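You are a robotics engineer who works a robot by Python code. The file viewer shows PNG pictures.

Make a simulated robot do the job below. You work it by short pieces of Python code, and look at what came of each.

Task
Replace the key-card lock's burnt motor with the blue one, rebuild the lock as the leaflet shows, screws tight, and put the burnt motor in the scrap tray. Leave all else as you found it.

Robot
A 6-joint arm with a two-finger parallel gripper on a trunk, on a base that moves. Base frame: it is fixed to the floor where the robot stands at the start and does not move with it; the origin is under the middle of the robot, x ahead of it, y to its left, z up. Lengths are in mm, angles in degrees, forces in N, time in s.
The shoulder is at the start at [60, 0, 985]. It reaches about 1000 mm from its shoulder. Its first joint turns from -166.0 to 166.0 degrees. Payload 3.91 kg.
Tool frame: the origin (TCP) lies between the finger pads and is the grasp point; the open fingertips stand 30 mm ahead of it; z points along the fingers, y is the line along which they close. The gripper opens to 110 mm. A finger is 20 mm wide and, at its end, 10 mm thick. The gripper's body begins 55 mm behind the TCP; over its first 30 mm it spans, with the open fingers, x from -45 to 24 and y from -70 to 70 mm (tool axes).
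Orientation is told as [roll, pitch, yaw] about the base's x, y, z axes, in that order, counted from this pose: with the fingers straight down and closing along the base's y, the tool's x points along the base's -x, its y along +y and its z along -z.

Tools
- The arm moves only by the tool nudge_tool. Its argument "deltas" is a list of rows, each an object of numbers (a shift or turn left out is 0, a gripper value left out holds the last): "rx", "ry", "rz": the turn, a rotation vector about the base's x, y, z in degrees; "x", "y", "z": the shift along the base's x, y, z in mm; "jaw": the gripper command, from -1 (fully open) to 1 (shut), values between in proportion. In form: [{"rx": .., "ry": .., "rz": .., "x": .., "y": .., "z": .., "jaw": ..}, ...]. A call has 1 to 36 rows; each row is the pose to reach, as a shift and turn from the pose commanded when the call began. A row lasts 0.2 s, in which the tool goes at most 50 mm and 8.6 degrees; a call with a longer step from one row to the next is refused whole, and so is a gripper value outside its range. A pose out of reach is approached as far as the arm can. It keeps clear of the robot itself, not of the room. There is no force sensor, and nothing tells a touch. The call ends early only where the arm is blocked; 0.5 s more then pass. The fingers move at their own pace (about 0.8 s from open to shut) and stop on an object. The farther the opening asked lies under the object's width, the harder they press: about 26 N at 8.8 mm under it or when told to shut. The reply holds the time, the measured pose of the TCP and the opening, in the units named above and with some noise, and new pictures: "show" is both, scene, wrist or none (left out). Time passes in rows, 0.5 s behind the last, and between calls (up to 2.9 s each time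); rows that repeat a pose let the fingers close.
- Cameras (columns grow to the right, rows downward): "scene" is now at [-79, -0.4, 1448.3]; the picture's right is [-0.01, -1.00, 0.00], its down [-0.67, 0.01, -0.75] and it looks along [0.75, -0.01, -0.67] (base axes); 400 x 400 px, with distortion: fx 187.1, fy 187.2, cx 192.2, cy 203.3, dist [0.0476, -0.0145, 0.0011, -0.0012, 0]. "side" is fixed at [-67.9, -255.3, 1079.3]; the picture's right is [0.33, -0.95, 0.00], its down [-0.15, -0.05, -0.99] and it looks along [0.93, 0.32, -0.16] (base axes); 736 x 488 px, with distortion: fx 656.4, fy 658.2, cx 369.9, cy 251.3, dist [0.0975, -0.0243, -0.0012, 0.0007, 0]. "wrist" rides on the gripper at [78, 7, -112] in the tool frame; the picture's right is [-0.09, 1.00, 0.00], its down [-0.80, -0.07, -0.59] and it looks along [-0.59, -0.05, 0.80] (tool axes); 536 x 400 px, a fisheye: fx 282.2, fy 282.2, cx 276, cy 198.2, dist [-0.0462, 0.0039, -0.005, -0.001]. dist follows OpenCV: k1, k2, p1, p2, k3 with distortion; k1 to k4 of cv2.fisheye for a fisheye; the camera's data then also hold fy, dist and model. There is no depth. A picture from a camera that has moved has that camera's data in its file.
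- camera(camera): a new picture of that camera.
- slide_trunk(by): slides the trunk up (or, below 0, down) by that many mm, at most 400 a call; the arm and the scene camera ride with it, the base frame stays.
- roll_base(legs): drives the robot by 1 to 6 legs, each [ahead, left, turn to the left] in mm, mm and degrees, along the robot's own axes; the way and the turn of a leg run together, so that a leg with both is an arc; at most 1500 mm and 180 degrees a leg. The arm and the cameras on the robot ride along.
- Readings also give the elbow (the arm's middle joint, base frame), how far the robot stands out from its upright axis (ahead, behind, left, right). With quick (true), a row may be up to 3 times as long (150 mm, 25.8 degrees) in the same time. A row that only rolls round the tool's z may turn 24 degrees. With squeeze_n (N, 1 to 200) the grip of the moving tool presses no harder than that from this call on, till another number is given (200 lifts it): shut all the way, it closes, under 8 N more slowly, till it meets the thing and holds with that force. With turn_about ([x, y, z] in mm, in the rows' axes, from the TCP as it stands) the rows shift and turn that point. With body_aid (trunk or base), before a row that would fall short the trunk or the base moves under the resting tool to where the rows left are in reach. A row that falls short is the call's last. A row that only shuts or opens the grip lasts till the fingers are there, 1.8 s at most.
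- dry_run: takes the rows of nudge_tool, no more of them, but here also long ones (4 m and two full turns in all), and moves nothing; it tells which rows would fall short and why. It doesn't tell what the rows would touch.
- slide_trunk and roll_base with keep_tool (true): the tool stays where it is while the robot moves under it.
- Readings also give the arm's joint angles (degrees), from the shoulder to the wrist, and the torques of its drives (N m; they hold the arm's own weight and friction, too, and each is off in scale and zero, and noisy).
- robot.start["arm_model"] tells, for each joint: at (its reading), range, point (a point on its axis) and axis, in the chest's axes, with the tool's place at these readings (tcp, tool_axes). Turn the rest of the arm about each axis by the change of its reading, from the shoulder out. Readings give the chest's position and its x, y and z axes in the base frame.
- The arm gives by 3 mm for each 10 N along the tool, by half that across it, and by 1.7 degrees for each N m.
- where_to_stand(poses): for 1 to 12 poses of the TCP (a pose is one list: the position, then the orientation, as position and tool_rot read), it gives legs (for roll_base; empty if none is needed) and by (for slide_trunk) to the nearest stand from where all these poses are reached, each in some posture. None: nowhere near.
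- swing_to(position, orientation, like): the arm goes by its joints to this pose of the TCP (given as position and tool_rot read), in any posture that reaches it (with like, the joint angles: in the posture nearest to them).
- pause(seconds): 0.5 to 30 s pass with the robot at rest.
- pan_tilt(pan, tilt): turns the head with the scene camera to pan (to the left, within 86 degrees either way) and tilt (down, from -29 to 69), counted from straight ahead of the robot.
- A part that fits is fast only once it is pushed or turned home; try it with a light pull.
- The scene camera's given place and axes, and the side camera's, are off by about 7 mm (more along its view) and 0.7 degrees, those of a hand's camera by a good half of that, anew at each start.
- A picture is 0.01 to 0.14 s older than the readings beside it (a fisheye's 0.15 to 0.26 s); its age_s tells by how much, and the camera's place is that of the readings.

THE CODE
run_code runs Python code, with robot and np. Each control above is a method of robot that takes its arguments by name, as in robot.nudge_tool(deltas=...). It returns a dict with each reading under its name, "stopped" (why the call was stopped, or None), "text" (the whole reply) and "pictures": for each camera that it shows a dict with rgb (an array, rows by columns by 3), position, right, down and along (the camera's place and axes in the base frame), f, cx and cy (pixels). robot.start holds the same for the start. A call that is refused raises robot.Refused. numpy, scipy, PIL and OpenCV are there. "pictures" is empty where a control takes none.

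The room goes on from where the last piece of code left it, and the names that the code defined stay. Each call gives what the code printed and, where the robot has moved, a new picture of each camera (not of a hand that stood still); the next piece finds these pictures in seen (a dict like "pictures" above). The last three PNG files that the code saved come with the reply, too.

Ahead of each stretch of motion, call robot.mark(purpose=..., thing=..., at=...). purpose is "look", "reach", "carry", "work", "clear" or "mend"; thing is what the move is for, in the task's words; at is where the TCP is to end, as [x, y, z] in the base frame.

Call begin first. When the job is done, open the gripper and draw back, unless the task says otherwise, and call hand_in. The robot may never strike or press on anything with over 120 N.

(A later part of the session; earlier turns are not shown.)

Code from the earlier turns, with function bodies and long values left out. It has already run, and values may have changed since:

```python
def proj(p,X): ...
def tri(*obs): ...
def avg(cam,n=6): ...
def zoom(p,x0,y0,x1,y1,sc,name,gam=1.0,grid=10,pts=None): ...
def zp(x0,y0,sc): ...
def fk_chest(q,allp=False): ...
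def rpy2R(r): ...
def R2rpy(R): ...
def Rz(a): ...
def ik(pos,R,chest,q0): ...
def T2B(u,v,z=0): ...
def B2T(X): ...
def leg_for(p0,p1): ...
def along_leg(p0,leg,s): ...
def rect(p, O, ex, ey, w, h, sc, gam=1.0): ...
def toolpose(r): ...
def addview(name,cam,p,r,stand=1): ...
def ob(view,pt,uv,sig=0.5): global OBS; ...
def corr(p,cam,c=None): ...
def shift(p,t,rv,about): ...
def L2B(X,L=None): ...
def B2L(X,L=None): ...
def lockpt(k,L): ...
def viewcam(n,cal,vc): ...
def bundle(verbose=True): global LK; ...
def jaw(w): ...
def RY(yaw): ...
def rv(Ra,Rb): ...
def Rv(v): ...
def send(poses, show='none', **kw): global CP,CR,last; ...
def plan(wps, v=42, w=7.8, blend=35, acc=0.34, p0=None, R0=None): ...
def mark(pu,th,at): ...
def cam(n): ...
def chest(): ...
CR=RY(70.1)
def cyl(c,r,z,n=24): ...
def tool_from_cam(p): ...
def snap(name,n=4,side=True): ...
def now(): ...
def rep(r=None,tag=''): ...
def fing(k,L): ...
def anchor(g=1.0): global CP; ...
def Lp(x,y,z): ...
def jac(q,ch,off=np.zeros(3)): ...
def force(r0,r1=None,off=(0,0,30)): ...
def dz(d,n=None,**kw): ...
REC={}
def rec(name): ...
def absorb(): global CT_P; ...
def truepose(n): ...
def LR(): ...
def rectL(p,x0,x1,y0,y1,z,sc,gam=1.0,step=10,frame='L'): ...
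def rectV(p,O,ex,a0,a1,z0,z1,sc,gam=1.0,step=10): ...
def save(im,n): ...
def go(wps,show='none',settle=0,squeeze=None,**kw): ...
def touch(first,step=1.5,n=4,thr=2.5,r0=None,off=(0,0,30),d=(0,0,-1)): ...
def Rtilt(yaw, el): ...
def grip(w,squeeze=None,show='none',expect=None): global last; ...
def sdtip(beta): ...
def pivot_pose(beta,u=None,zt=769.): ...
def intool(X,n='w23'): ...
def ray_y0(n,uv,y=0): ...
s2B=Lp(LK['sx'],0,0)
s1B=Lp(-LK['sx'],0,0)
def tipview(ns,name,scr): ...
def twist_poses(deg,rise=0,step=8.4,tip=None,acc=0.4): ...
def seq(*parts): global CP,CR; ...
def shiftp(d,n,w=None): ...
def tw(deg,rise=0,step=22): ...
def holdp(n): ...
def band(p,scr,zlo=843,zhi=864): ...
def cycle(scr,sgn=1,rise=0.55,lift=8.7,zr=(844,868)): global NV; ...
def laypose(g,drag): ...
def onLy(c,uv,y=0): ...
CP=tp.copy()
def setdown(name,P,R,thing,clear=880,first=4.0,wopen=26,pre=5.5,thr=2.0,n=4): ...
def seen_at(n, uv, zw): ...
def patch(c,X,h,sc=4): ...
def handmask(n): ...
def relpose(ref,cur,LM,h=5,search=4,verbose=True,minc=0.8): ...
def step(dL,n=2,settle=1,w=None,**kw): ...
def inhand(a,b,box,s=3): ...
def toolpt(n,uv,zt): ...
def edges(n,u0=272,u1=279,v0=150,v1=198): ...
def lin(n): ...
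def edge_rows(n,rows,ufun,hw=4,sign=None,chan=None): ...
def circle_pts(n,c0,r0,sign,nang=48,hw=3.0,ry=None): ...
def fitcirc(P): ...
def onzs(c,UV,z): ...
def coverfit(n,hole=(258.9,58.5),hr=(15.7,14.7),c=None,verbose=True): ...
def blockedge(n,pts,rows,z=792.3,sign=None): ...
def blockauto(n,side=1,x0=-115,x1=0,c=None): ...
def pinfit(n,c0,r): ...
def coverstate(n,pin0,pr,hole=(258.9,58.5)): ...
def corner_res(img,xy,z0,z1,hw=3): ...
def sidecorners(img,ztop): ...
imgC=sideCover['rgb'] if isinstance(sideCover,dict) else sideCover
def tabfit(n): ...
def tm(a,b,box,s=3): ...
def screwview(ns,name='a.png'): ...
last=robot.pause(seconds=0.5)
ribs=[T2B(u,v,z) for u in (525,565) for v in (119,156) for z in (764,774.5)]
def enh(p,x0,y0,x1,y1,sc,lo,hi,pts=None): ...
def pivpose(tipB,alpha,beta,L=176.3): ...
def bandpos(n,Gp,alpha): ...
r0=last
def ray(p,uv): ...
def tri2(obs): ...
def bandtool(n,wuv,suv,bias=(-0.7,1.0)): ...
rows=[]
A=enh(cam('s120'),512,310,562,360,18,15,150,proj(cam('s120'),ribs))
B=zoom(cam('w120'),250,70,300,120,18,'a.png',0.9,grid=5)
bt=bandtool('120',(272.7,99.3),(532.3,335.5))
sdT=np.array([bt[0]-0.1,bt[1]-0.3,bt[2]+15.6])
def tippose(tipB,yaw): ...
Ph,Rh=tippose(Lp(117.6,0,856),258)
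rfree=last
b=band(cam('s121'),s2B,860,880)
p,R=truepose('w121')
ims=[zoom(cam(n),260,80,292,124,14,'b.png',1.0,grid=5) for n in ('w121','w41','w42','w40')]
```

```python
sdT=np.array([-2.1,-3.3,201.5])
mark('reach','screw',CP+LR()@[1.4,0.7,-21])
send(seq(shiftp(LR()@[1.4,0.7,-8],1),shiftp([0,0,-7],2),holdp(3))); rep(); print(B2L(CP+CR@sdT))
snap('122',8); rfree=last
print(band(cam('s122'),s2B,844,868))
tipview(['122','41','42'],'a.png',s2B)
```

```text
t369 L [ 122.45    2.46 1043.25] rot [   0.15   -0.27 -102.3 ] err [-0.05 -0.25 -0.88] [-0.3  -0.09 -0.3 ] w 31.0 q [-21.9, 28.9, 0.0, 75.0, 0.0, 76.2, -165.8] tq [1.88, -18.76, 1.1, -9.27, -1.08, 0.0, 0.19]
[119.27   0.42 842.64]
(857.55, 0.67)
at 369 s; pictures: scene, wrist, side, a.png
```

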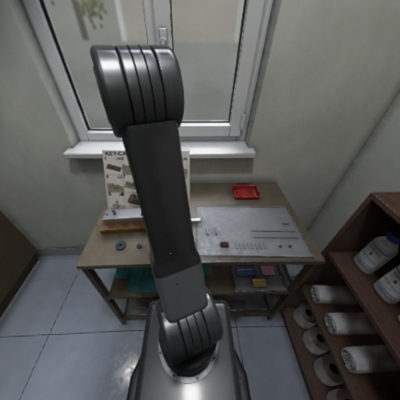

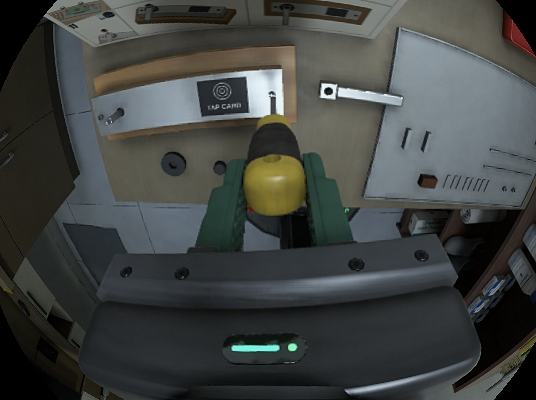

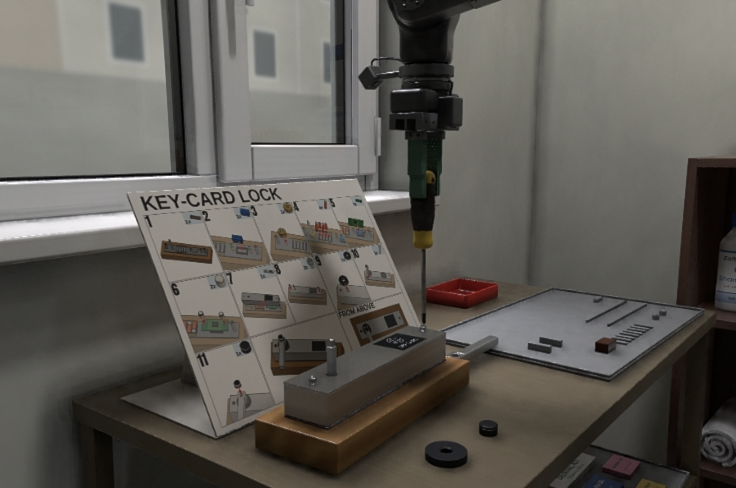

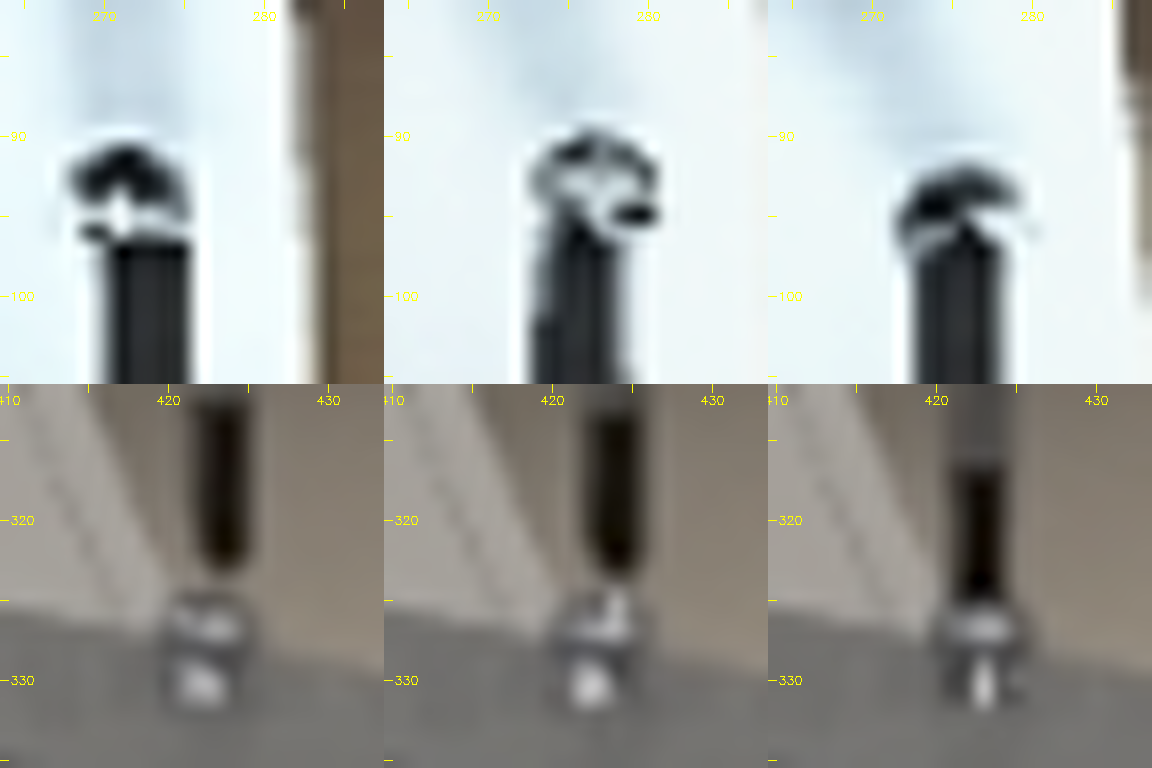

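```python
send(seq(shiftp(LR()@[-1.3,0.55,-1.0],1),shiftp([0,0,-5.2],2),holdp(3))); rep(); print(B2L(CP+CR@sdT),'F',force(rfree,off=sdT))
snap('123',8)
print(band(cam('s123'),s2B,844,868))
tipview(['122','123','42'],'a.png',s2B)
```

```text
t370 L [ 120.85    3.86 1038.26] rot [   0.14   -0.28 -102.26] err [-0.12  0.65  0.33] [-0.3  -0.08 -0.26] w 31.0 q [-22.0, 29.3, 0.0, 75.4, 0.1, 75.5, -165.6] tq [2.2, -18.55, 1.25, -8.9, -1.01, -0.16, 0.19]
[117.97   0.97 836.44] F [-0.08 -0.28  0.89]
(852.45, -0.28)
at 370 s; pictures: scene, wrist, side, a.png
```

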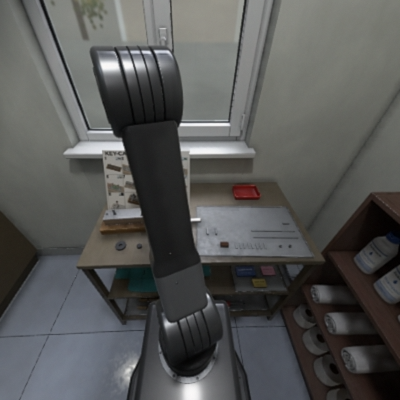

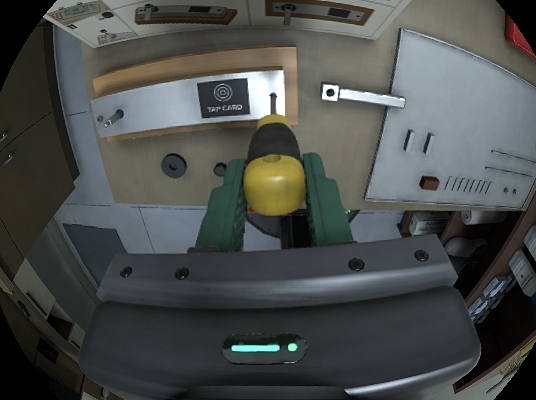

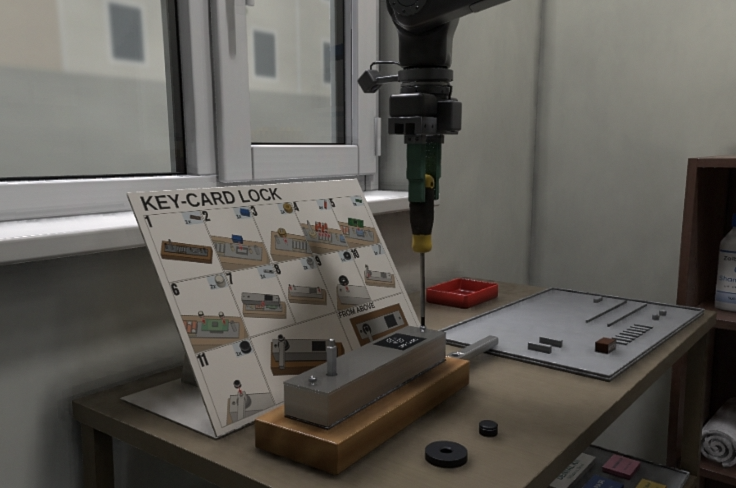

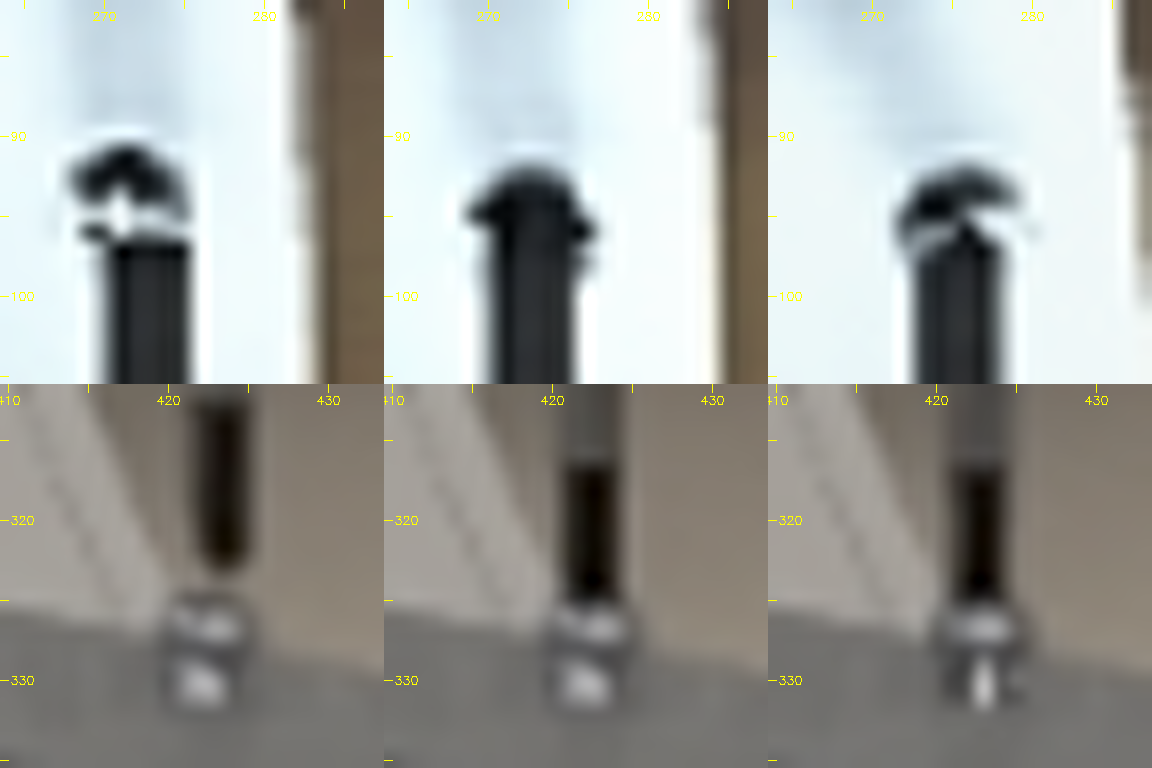

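```python
mark('work','screw',CP+[0,0,-3])
NV=124
try:
    send(seq(shiftp([0,0,-2.2],1),tw(-270,-0.55,22),holdp(1)))
except robot.Refused as e: print('refused',e)
rep(); n=str(NV); snap(n,8); NV+=1
print(band(cam('s'+n),s2B,844,868),'F',force(rfree,off=sdT),B2L(CP+CR@sdT))
tipview(['123',n],'a.png',s2B)
```

```text
t374 L [ 114.91    3.18 1038.35] rot [ -0.11   0.12 -11.81] err [-1.   -0.73  3.17] [-0.09  0.14  0.19] w 31.0 q [-22.5, 29.5, 0.0, 75.1, 0.1, 75.4, 104.4] tq [1.6, -15.9, 1.09, -6.45, -0.65, -0.1, 0.23]
(851.25, -0.31) F [0.15 0.08 6.47] [117.97   0.97 833.69]
at 374 s; pictures: scene, wrist, side, a.png
```

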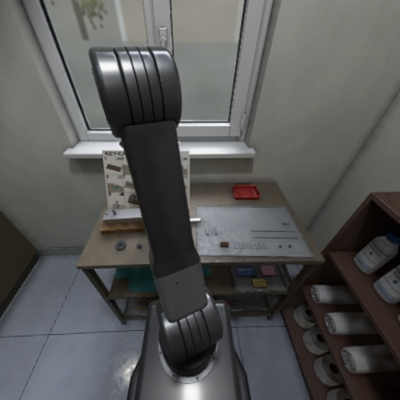

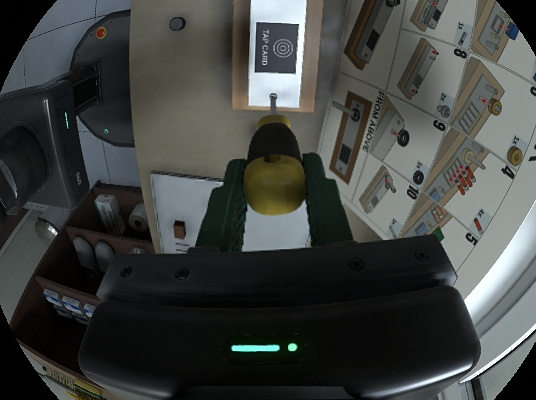

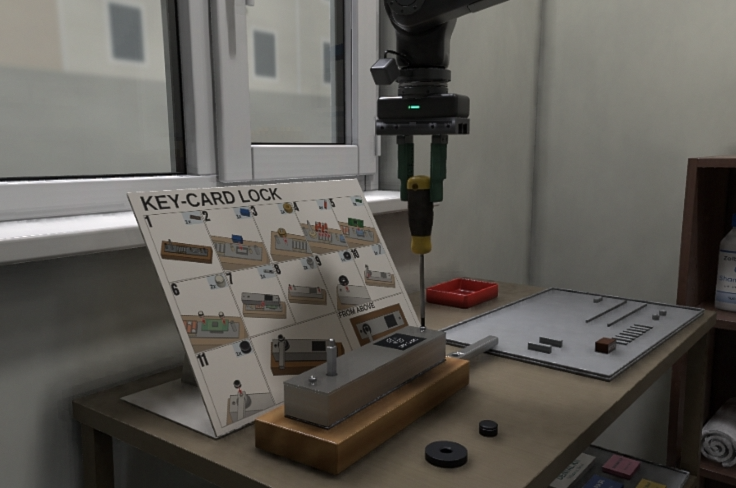

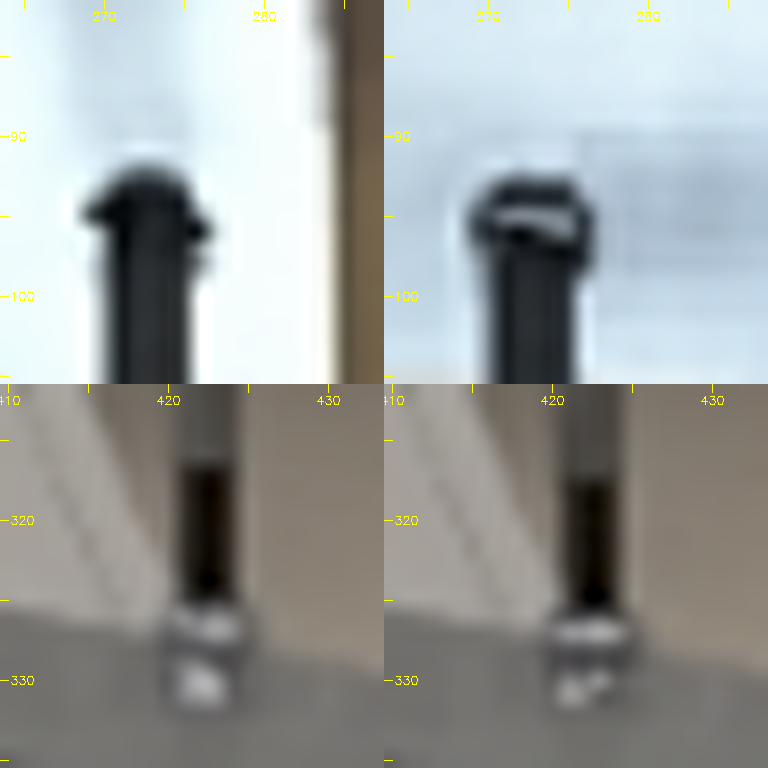

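```python
ns=[]
for i in range(3):
    n,b,F=cycle(s2B,-1,-0.55); ns.append(n)
    if not(3<F[2]<14) or abs(b[1]+0.2)>0.7 or abs(last['joint torques'][6]-0.2)>0.3: break
tipview(ns,'a.png',s2B)
```

```text
down 125 (850.7, -0.32) F [-0.05 -0.61  6.6 ] tq7 0.18 w 31.0
 down 126 (850.25, -0.31) F [-0.   -0.1   7.13] tq7 0.12 w 31.0
 down 127 (849.75, -0.34) F [ 0.08 -1.09  6.48] tq7 0.23 w 31.0
at 395 s; pictures: scene, wrist, side, a.png
```

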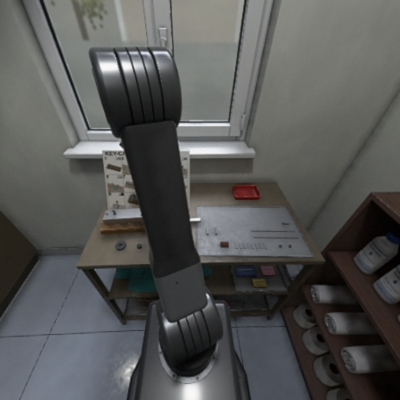

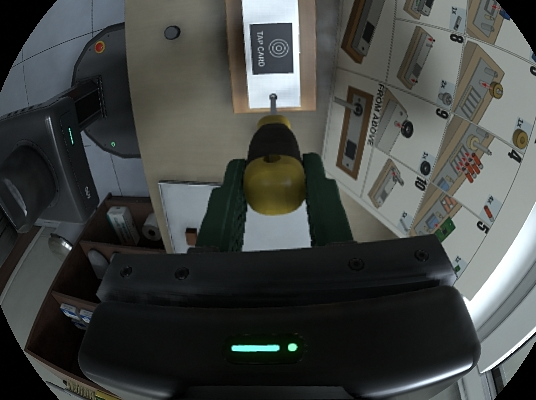

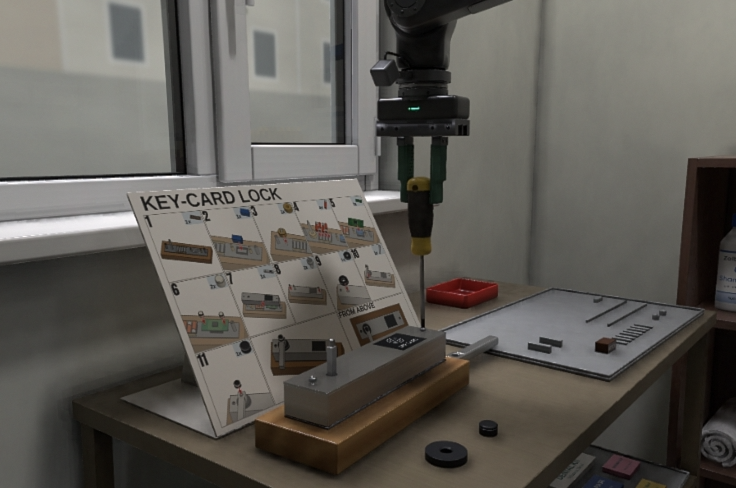

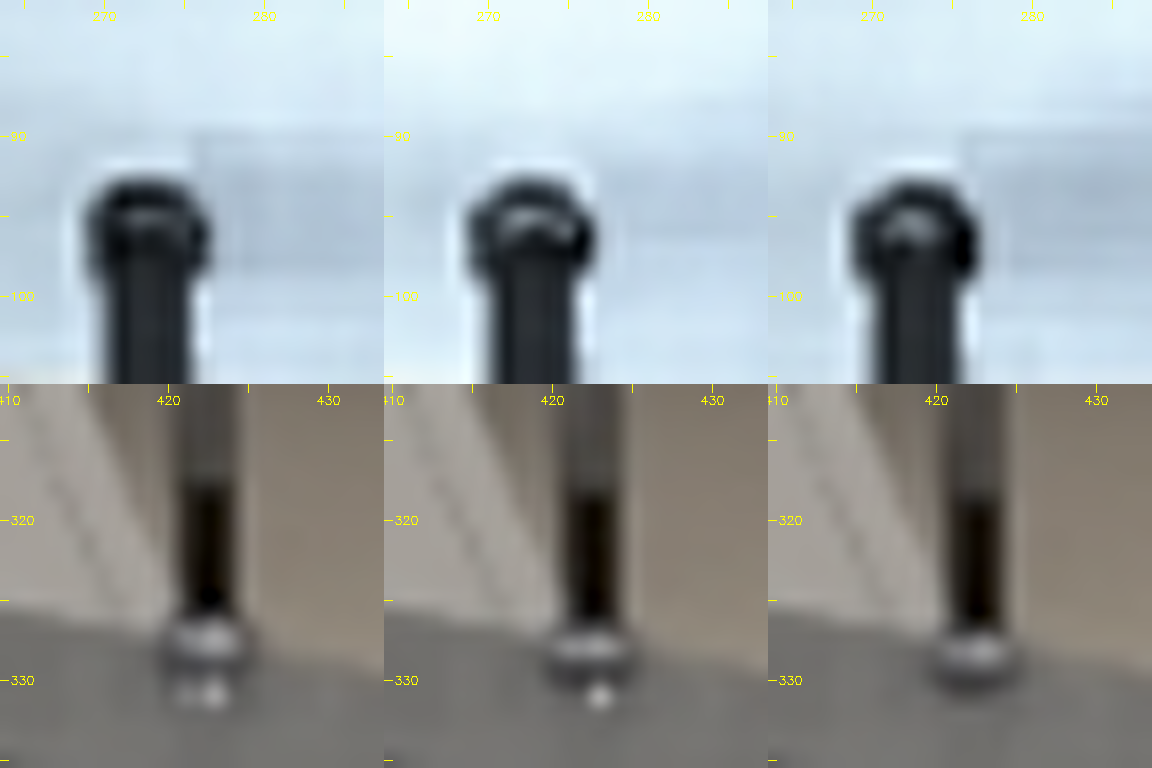

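```python
def reseat(lift=8.7,extra=0.0,deg=270):
    return [shiftp([0,0,lift],2),holdp(1),tw(deg,0,23.5),shiftp([0,0,-lift-extra],3),holdp(1)]
def state(scr,tag=''):
    global NV
    n=str(NV); snap(n,6); NV+=1; b=band(cam('s'+n),scr,844,868); F=force(rfree,off=sdT); p,R=now()
    print(tag,n,b,'F',F,'tq7',last['joint torques'][6],'w',last['width'],'J7',last['joint angles'][6],'yaw err %.2f'%rv(CR,R)[2]); return n,b,F
send(seq(*reseat(extra=1.0),tw(-190,-0.37,22))); n,b,F=state(s2B,'190')
for k in range(2):
    if last['joint torques'][6]>0.33: break
    send(seq(tw(-40,-0.08,16))); n,b,F=state(s2B,'+40')
tipview([n,'28'],'a.png',s2B)
```

```text
190 128 (849.3, -0.11) F [-0.29 -0.49  9.68] tq7 0.19 w 31.0 J7 24.6 yaw err 0.36
+40 129 (849.3, -0.36) F [ 0.32 -0.29  8.41] tq7 0.16 w 31.0 J7 64.9 yaw err -0.10
+40 130 (849.05, -0.32) F [ 0.66 -0.38  8.19] tq7 0.25 w 31.0 J7 104.7 yaw err -0.12
at 404 s; pictures: scene, wrist, side, a.png
```

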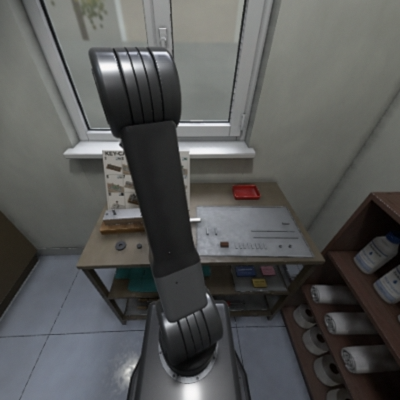

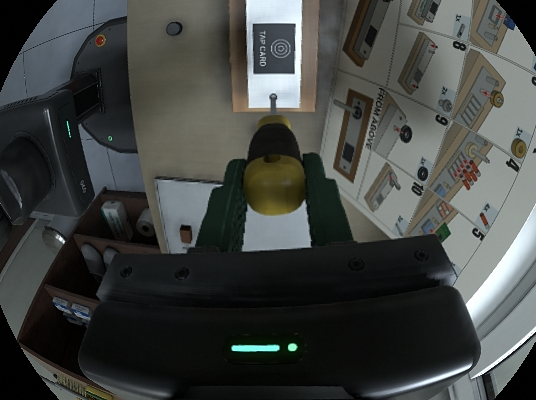

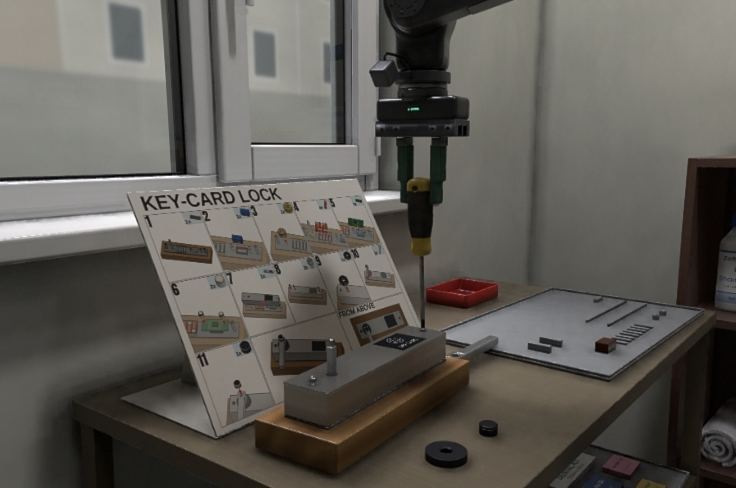

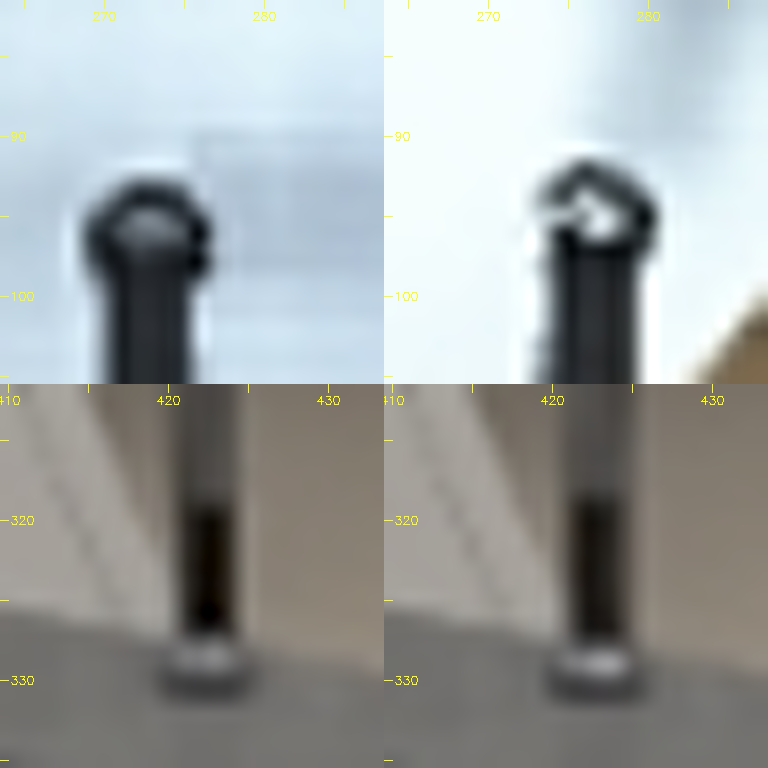

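```python
for k in range(2):
    send(seq(tw(-30,-0.06,15))); n,b,F=state(s2B,'+30')
    if last['joint torques'][6]>0.36: break
tipview([n,'28'],'a.png',s2B)
```

```text
+30 131 (849.65, -0.51) F [ 0.48 -0.39  7.56] tq7 0.12 w 31.0 J7 134.2 yaw err 0.21
+30 132 (849.15, -0.38) F [-0.12 -0.21  8.28] tq7 0.14 w 31.0 J7 164.1 yaw err 0.11
at 406 s; pictures: scene, wrist, side, a.png
```

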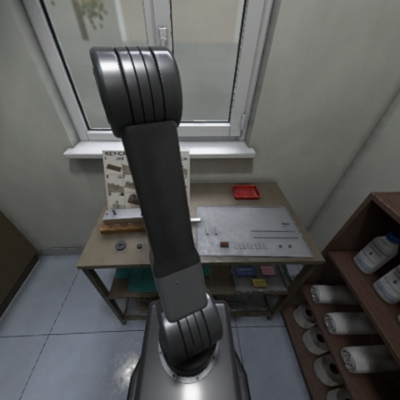

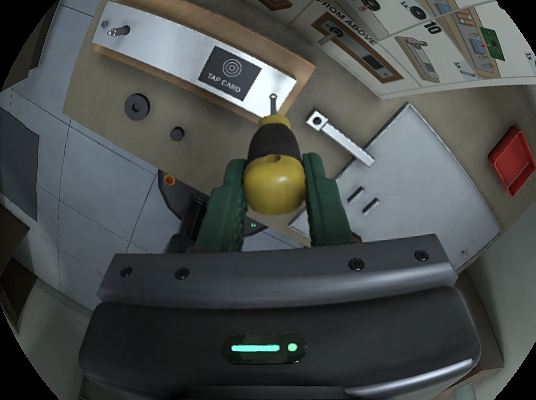

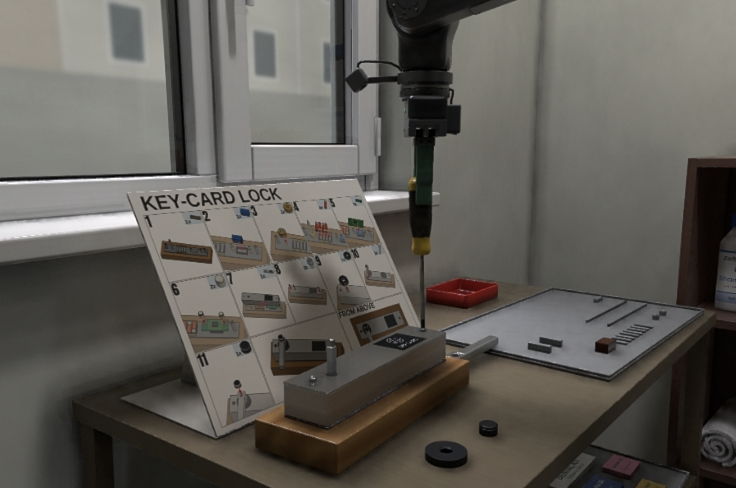

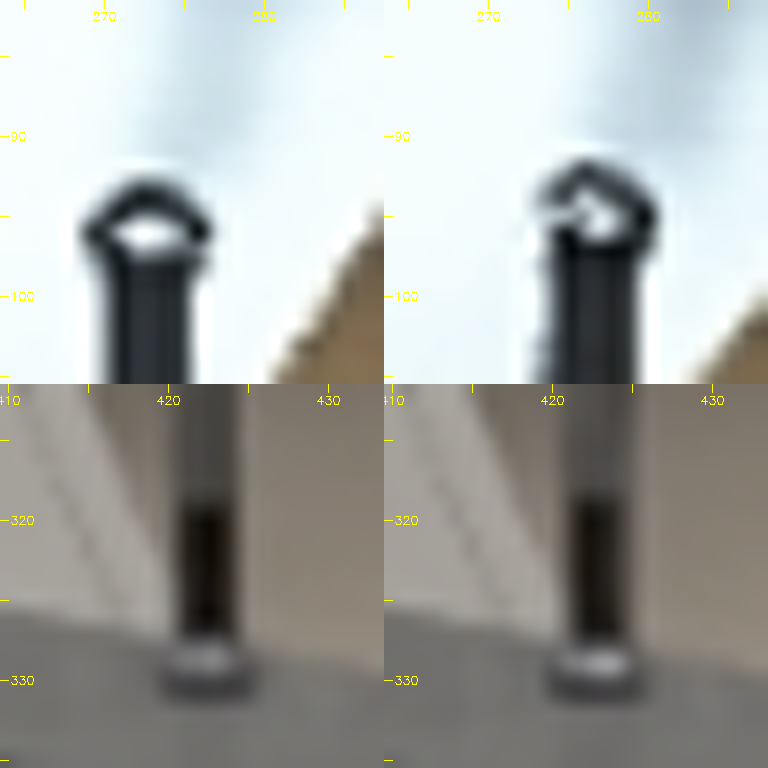

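```python
TQ=[]
send(seq(*reseat(deg=180),tw(-40,-0.08,15))); n,b,F=state(s2B,'40'); TQ.append(last['joint torques'][6])
for k in range(4):
    if last['joint torques'][6]>0.34: break
    send(seq(tw(-25,-0.05,13))); n,b,F=state(s2B,'+25'); TQ.append(last['joint torques'][6])
tipview([n,'28'],'a.png',s2B)
```

```text
40 133 (848.95, -0.1) F [ 0.1  -0.56  9.85] tq7 0.18 w 31.0 J7 25.0 yaw err -0.08
+25 134 (849.2, -0.39) F [-0.05 -0.58  8.42] tq7 0.19 w 31.0 J7 49.6 yaw err 0.22
+25 135 (849.15, -0.35) F [-0.13 -0.72  8.85] tq7 0.31 w 31.0 J7 74.3 yaw err 0.29
+25 136 (848.95, -0.32) F [ 0.61 -0.53  8.66] tq7 0.28 w 31.0 J7 99.3 yaw err 0.32
+25 137 (849.95, -0.42) F [-0.54 -1.01  9.53] tq7 0.32 w 31.0 J7 124.2 yaw err 0.10
at 415 s; pictures: scene, wrist, side, a.png
```

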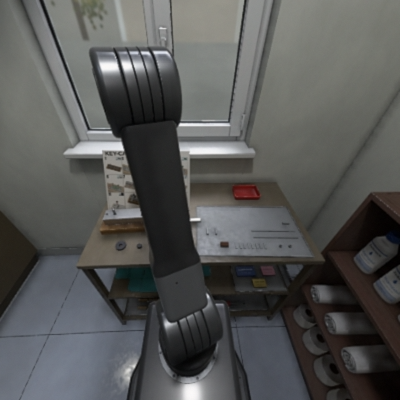

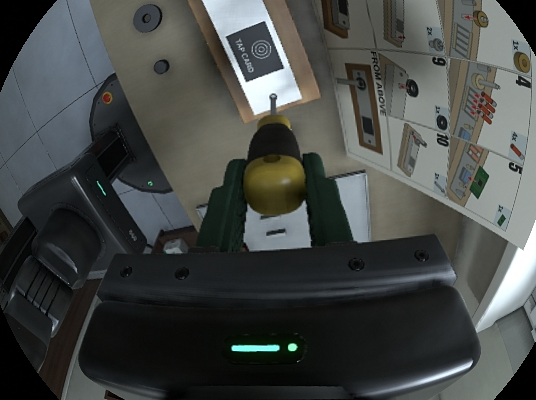

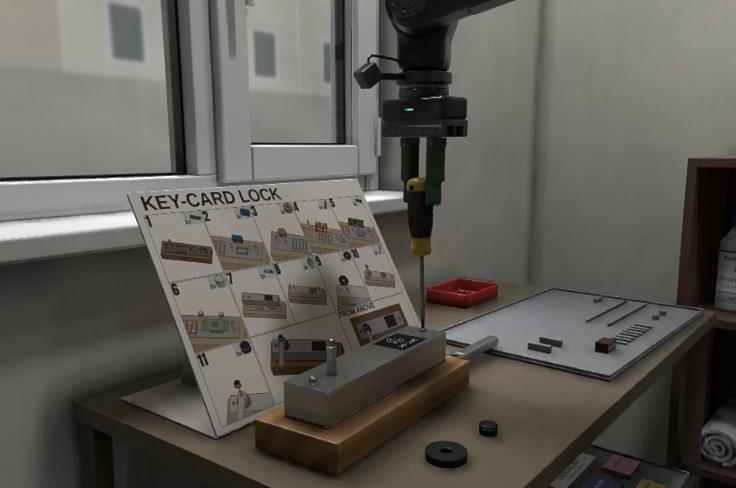

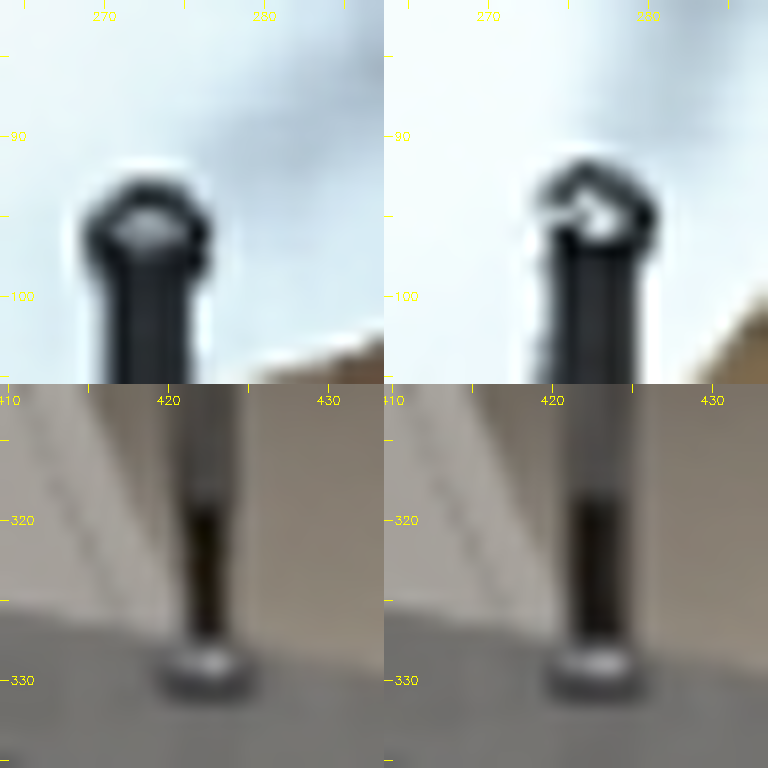

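```python
def tqavg(k=5):
    global last
    v=[]
    for i in range(k):
        last=robot.pause(seconds=0.5); v.append(last['joint torques'][6])
    print('tq7',v,'mean %.3f'%np.mean(v)); return np.mean(v)
tqavg(5)
ims=[zoom(cam('s'+n),412,312,434,336,14,'a.png',0.8,grid=5) for n in ('130','131','132','133','134','135','136','137')]
save(np.vstack([np.hstack(ims[:4]),np.hstack(ims[4:])]),'a.png')
```

```text
tq7 [0.31, 0.19, 0.24, 0.2, 0.25] mean 0.238
at 417 s; pictures: scene, wrist, side, a.png
```

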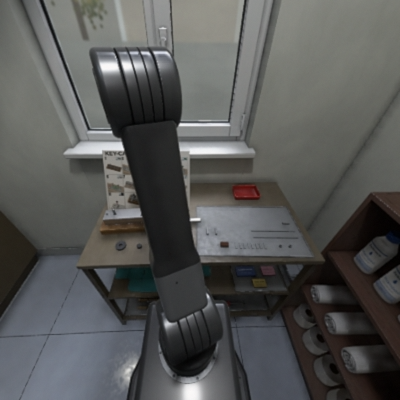

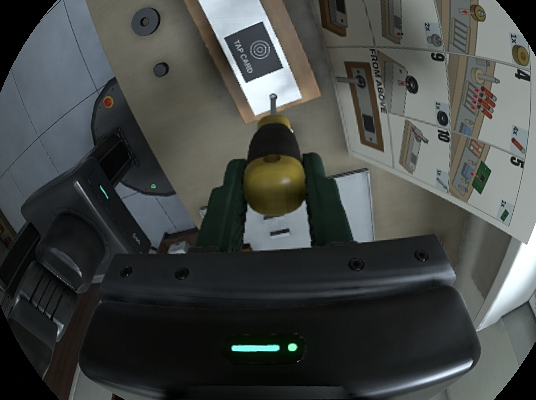

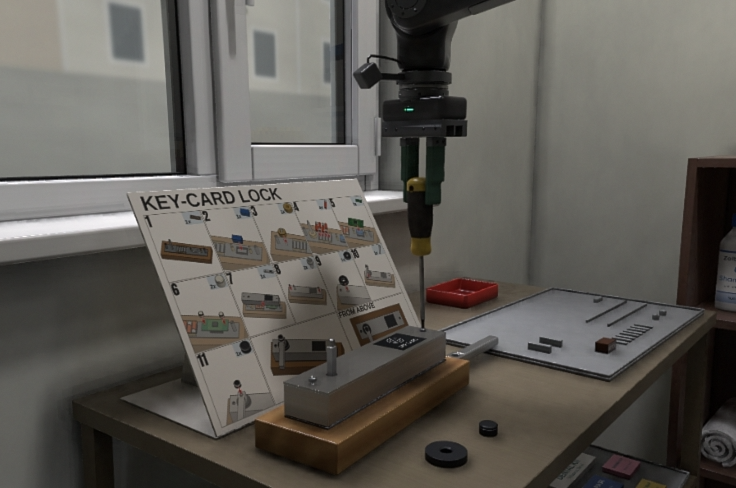

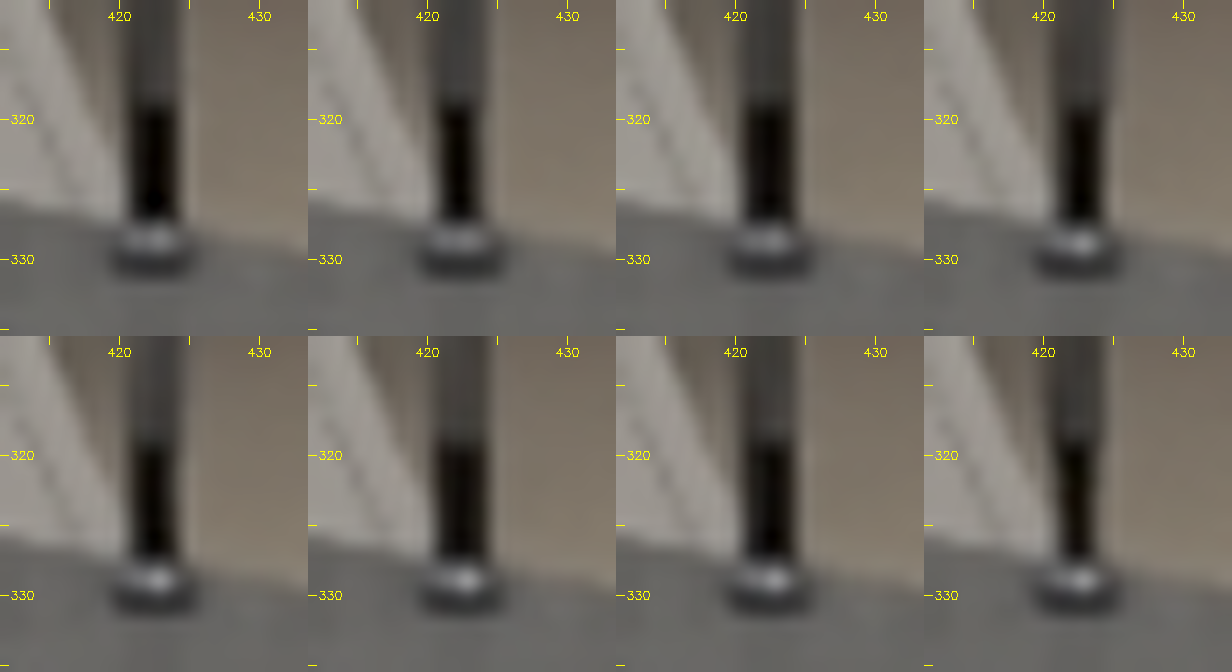

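```python
send(seq(shiftp([0,0,-3],1),holdp(1),tw(-36,-0.05,12))); n,b,F=state(s2B,'+36'); tqavg(4)
ims=[zoom(cam('w'+k),225,80,325,230,5,'b.png',0.9,grid=5) for k in ('123','137',n)]; save(np.hstack(ims),'b.png')
tipview([n,'132','28'],'a.png',s2B)
```

```text
+36 138 (849.05, -0.39) F [-0.26 -0.99 15.86] tq7 0.48 w 31.0 J7 159.6 yaw err 0.54
tq7 [0.32, 0.41, 0.3, 0.29] mean 0.330
at 421 s; pictures: scene, wrist, side, b.png, a.png
```

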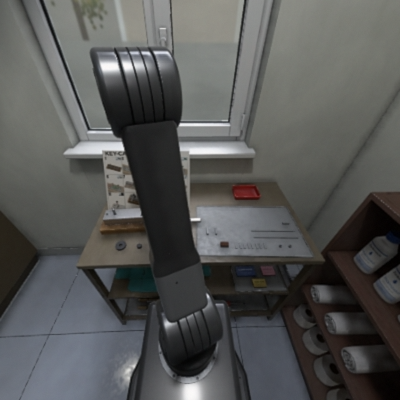

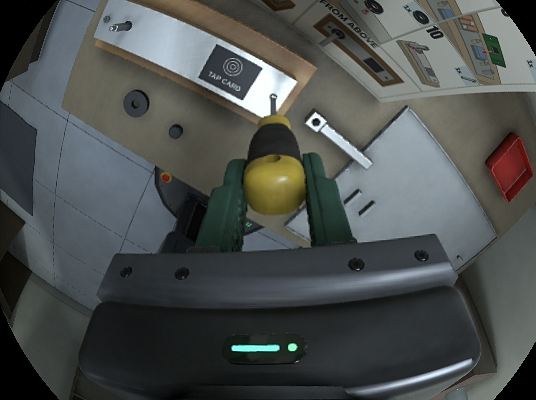

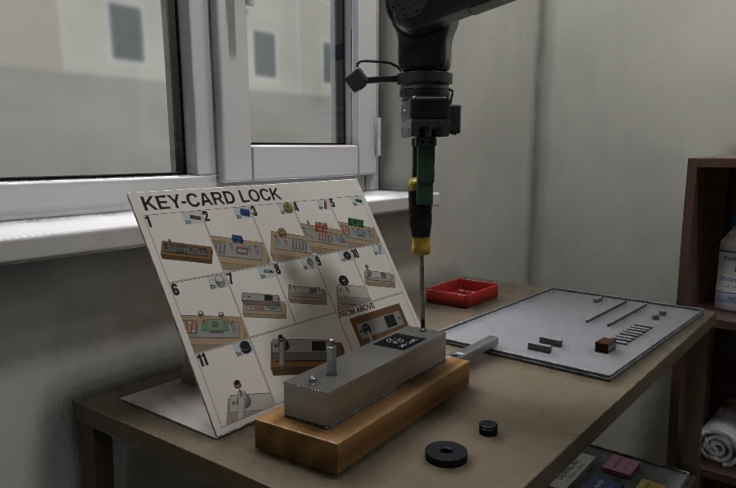

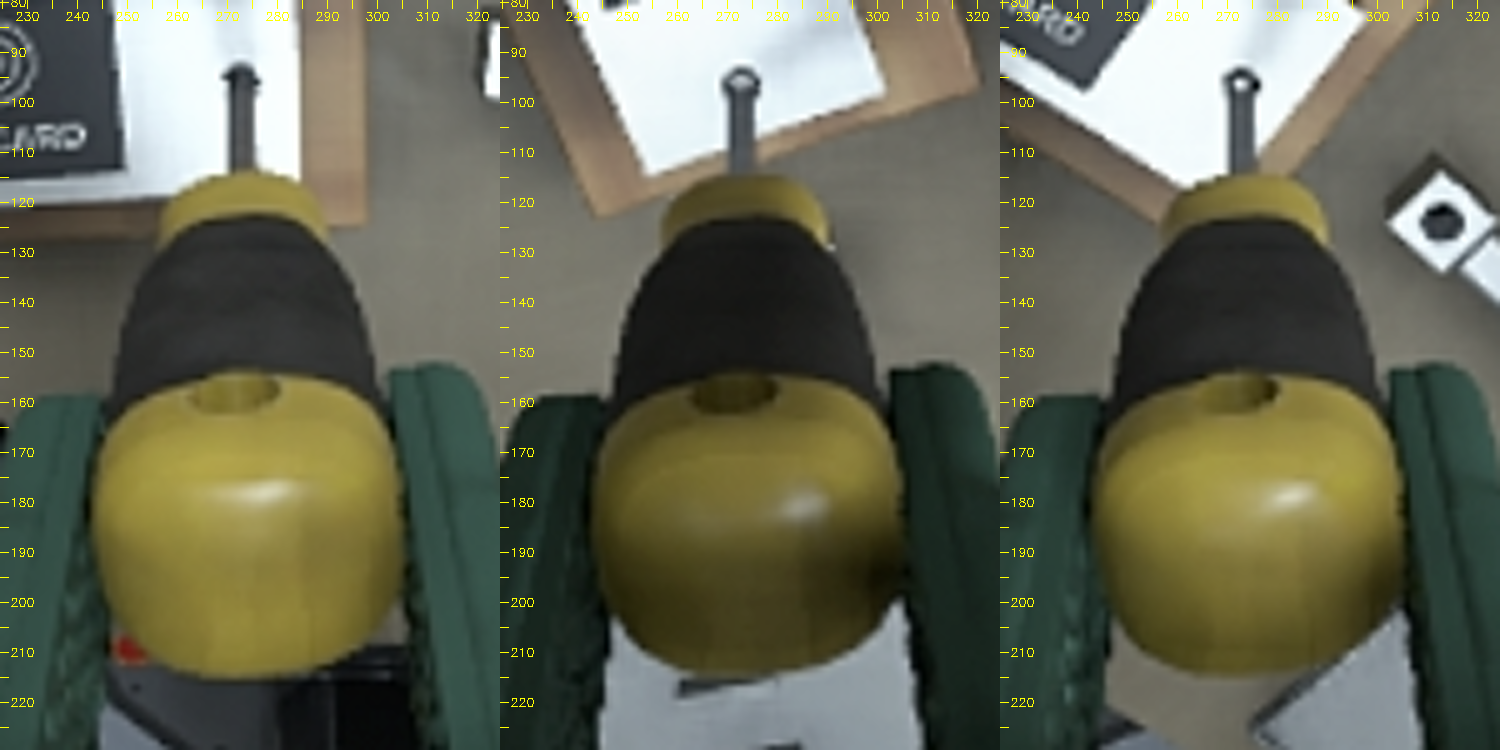

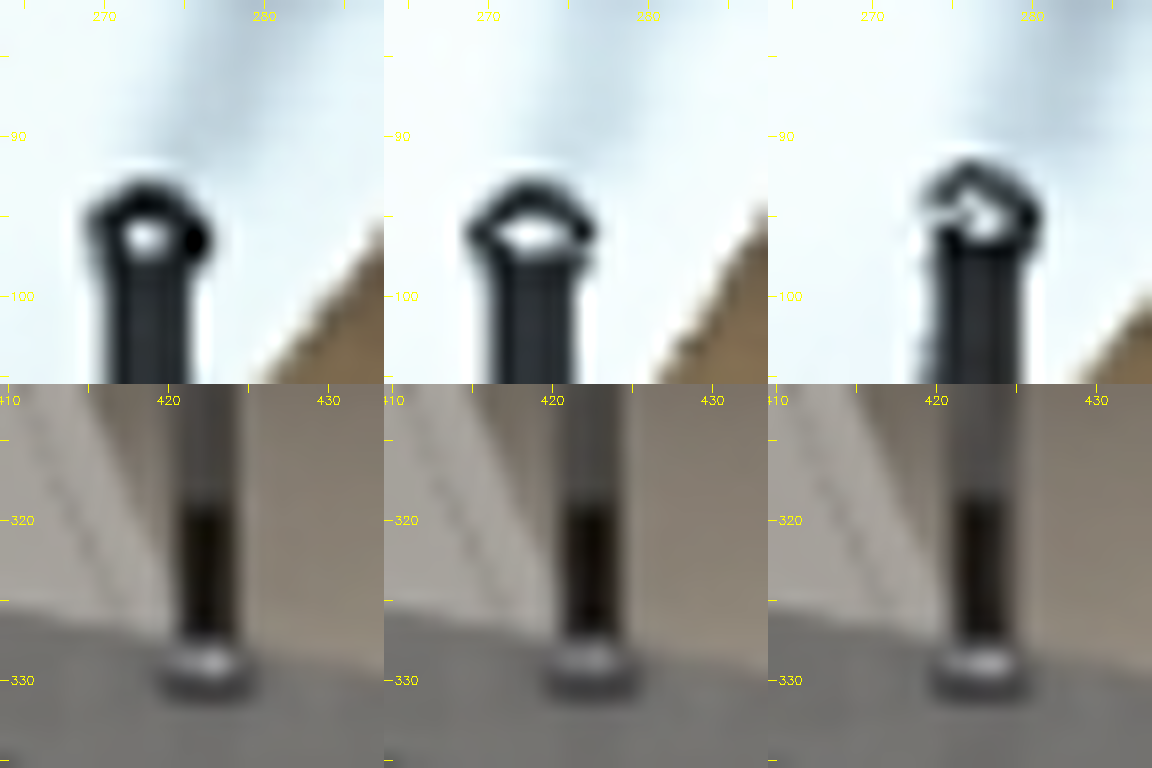

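```python
send(seq(*reseat(lift=12.5,deg=90),tw(-25,0,12))); n,b,F=state(s2B,'25')
for k in range(3):
    if last['joint torques'][6]>0.65: break
    send(seq(tw(-20,0,12))); n,b,F=state(s2B,'+20')
ims=[zoom(cam('s'+k),414,322,432,334,18,'a.png',0.8,grid=5) for k in ('127','128','129','130','131','132','133','134','136','138',n,'28')]
save(np.vstack([np.hstack(ims[:4]),np.hstack(ims[4:8]),np.hstack(ims[8:])]),'a.png')
```

```text
25 139 (849.15, -0.32) F [ 0.1  -0.11 14.88] tq7 0.56 w 31.0 J7 94.9 yaw err 0.73
+20 140 (849.35, -0.39) F [ 0.15 -0.39 12.48] tq7 0.46 w 31.0 J7 114.8 yaw err 0.63
+20 141 (849.45, -0.52) F [ 0.18 -0.78 14.5 ] tq7 0.64 w 31.0 J7 134.4 yaw err 1.09
+20 142 (848.9, -0.43) F [ 0.54 -0.21 14.85] tq7 0.69 w 31.0 J7 154.2 yaw err 1.09
at 428 s; pictures: scene, wrist, side, a.png
```

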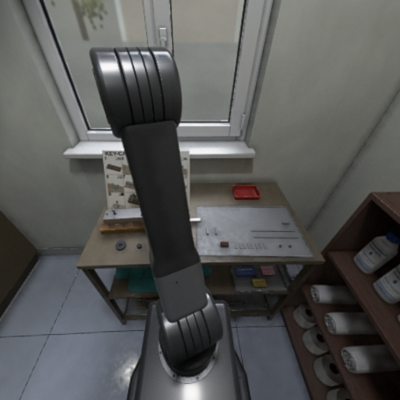

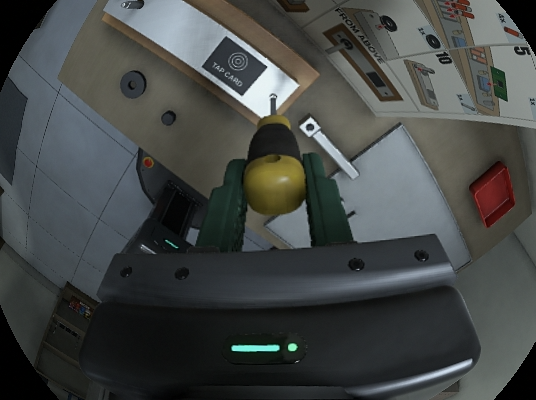

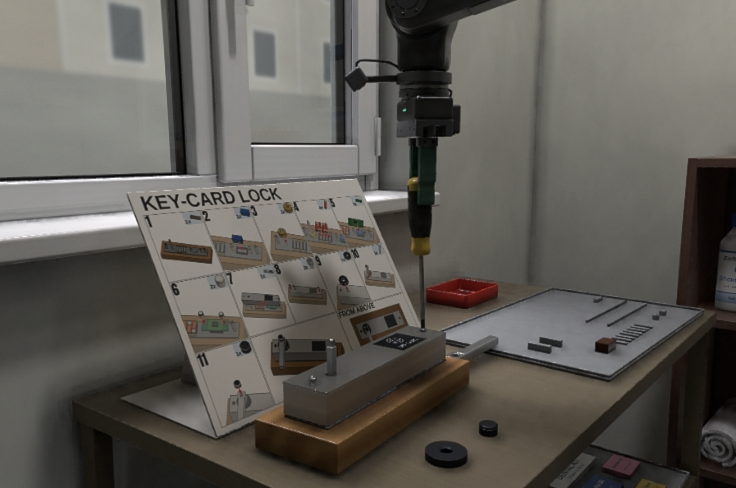

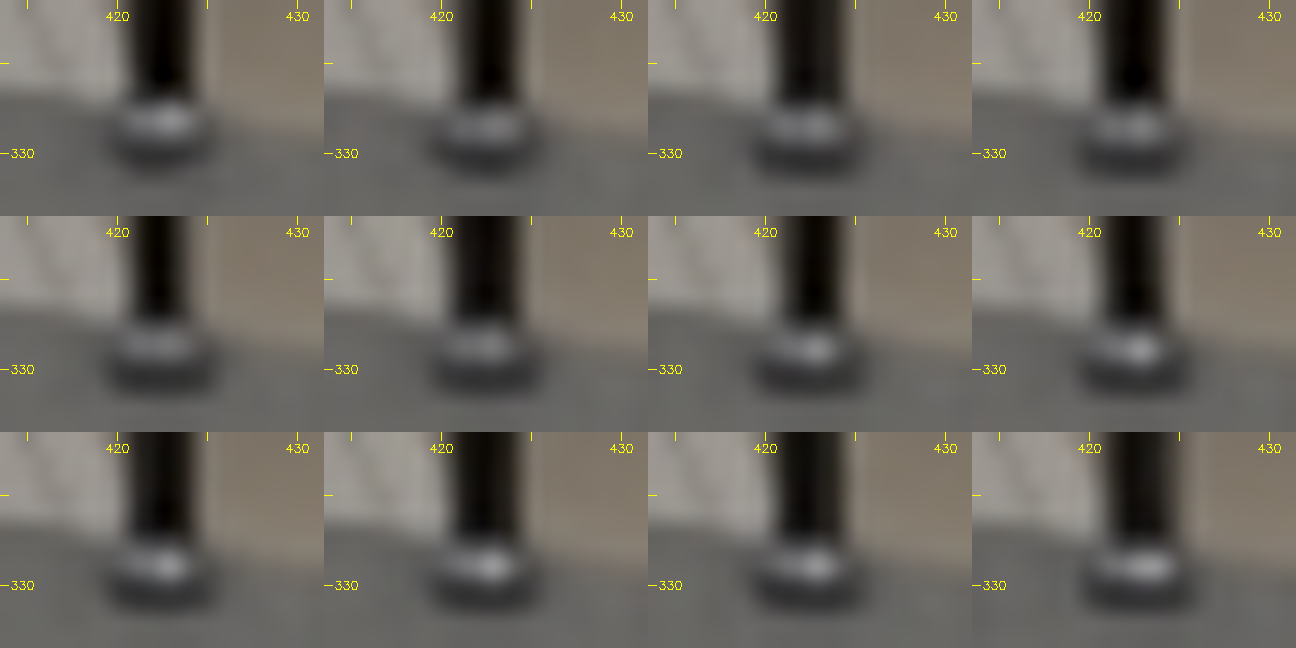

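```python
rec('s2_tight'); y0=R2rpy(CR)[2]; print(y0)
mark('carry','screwdriver',tippose(Lp(-118.4,1.2,836.3),280)[0])
W=[(CP+[0,0,16],CR,None,8)]
for x,z,y in ((105,872,y0+35),(50,888,y0+110),(-10,892,y0+185),(-70,892,y0+255),(-112,888,y0+310),(-118.4,868,y0+335),(-118.4,842.8,280)):
    W.append((*tippose(Lp(x,1.2,z),y),None,30 if z>850 else 12))
go(W,blend=6,settle=3)
n=str(NV); NV+=1; snap(n,8); rfree=last
print(n,band(cam('s'+n),s1B,844,868),[ (k,band(cam('s'+k),s1B,844,868)) for k in ('43','44','45','46','47','48','49','50')])
tipview([n,'50','45'],'a.png',s1B)
for nm in ('s'+n,): im=cam(nm)['rgb']; print('block',tm(imgC,im,(322,435,352,478)),tm(imgC,im,(250,412,275,455)),tm(imgC,im,(455,362,475,390)))
```

```text
-63.000000000000036
 t439 L [-117.11    6.23 1043.54] rot [  0.    -0.18 -80.21] err [-0.31  1.87 -0.76] [-0.17 -0.03 -0.21] w 31.0 q [-43.8, 40.6, 0.0, 56.3, 0.2, 83.2, -165.8] tq [1.57, -23.1, 0.99, -10.06, -0.94, -0.07, 0.23]
143 (857.65, -0.63) [('43', (855.8, 0.4)), ('44', (849.75, -0.46)), ('45', (849.4, -0.25)), ('46', (850.05, -0.22)), ('47', (850.65, -0.12)), ('48', (851.0, -0.16)), ('49', (851.9, 0.0)), ('50', (851.9, -0.32))]
block (0.0, -0.125, 0.982) (0.125, -0.25, 0.959) (0.0, 0.0, 0.997)
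at 439 s; pictures: scene, wrist, side, a.png
```

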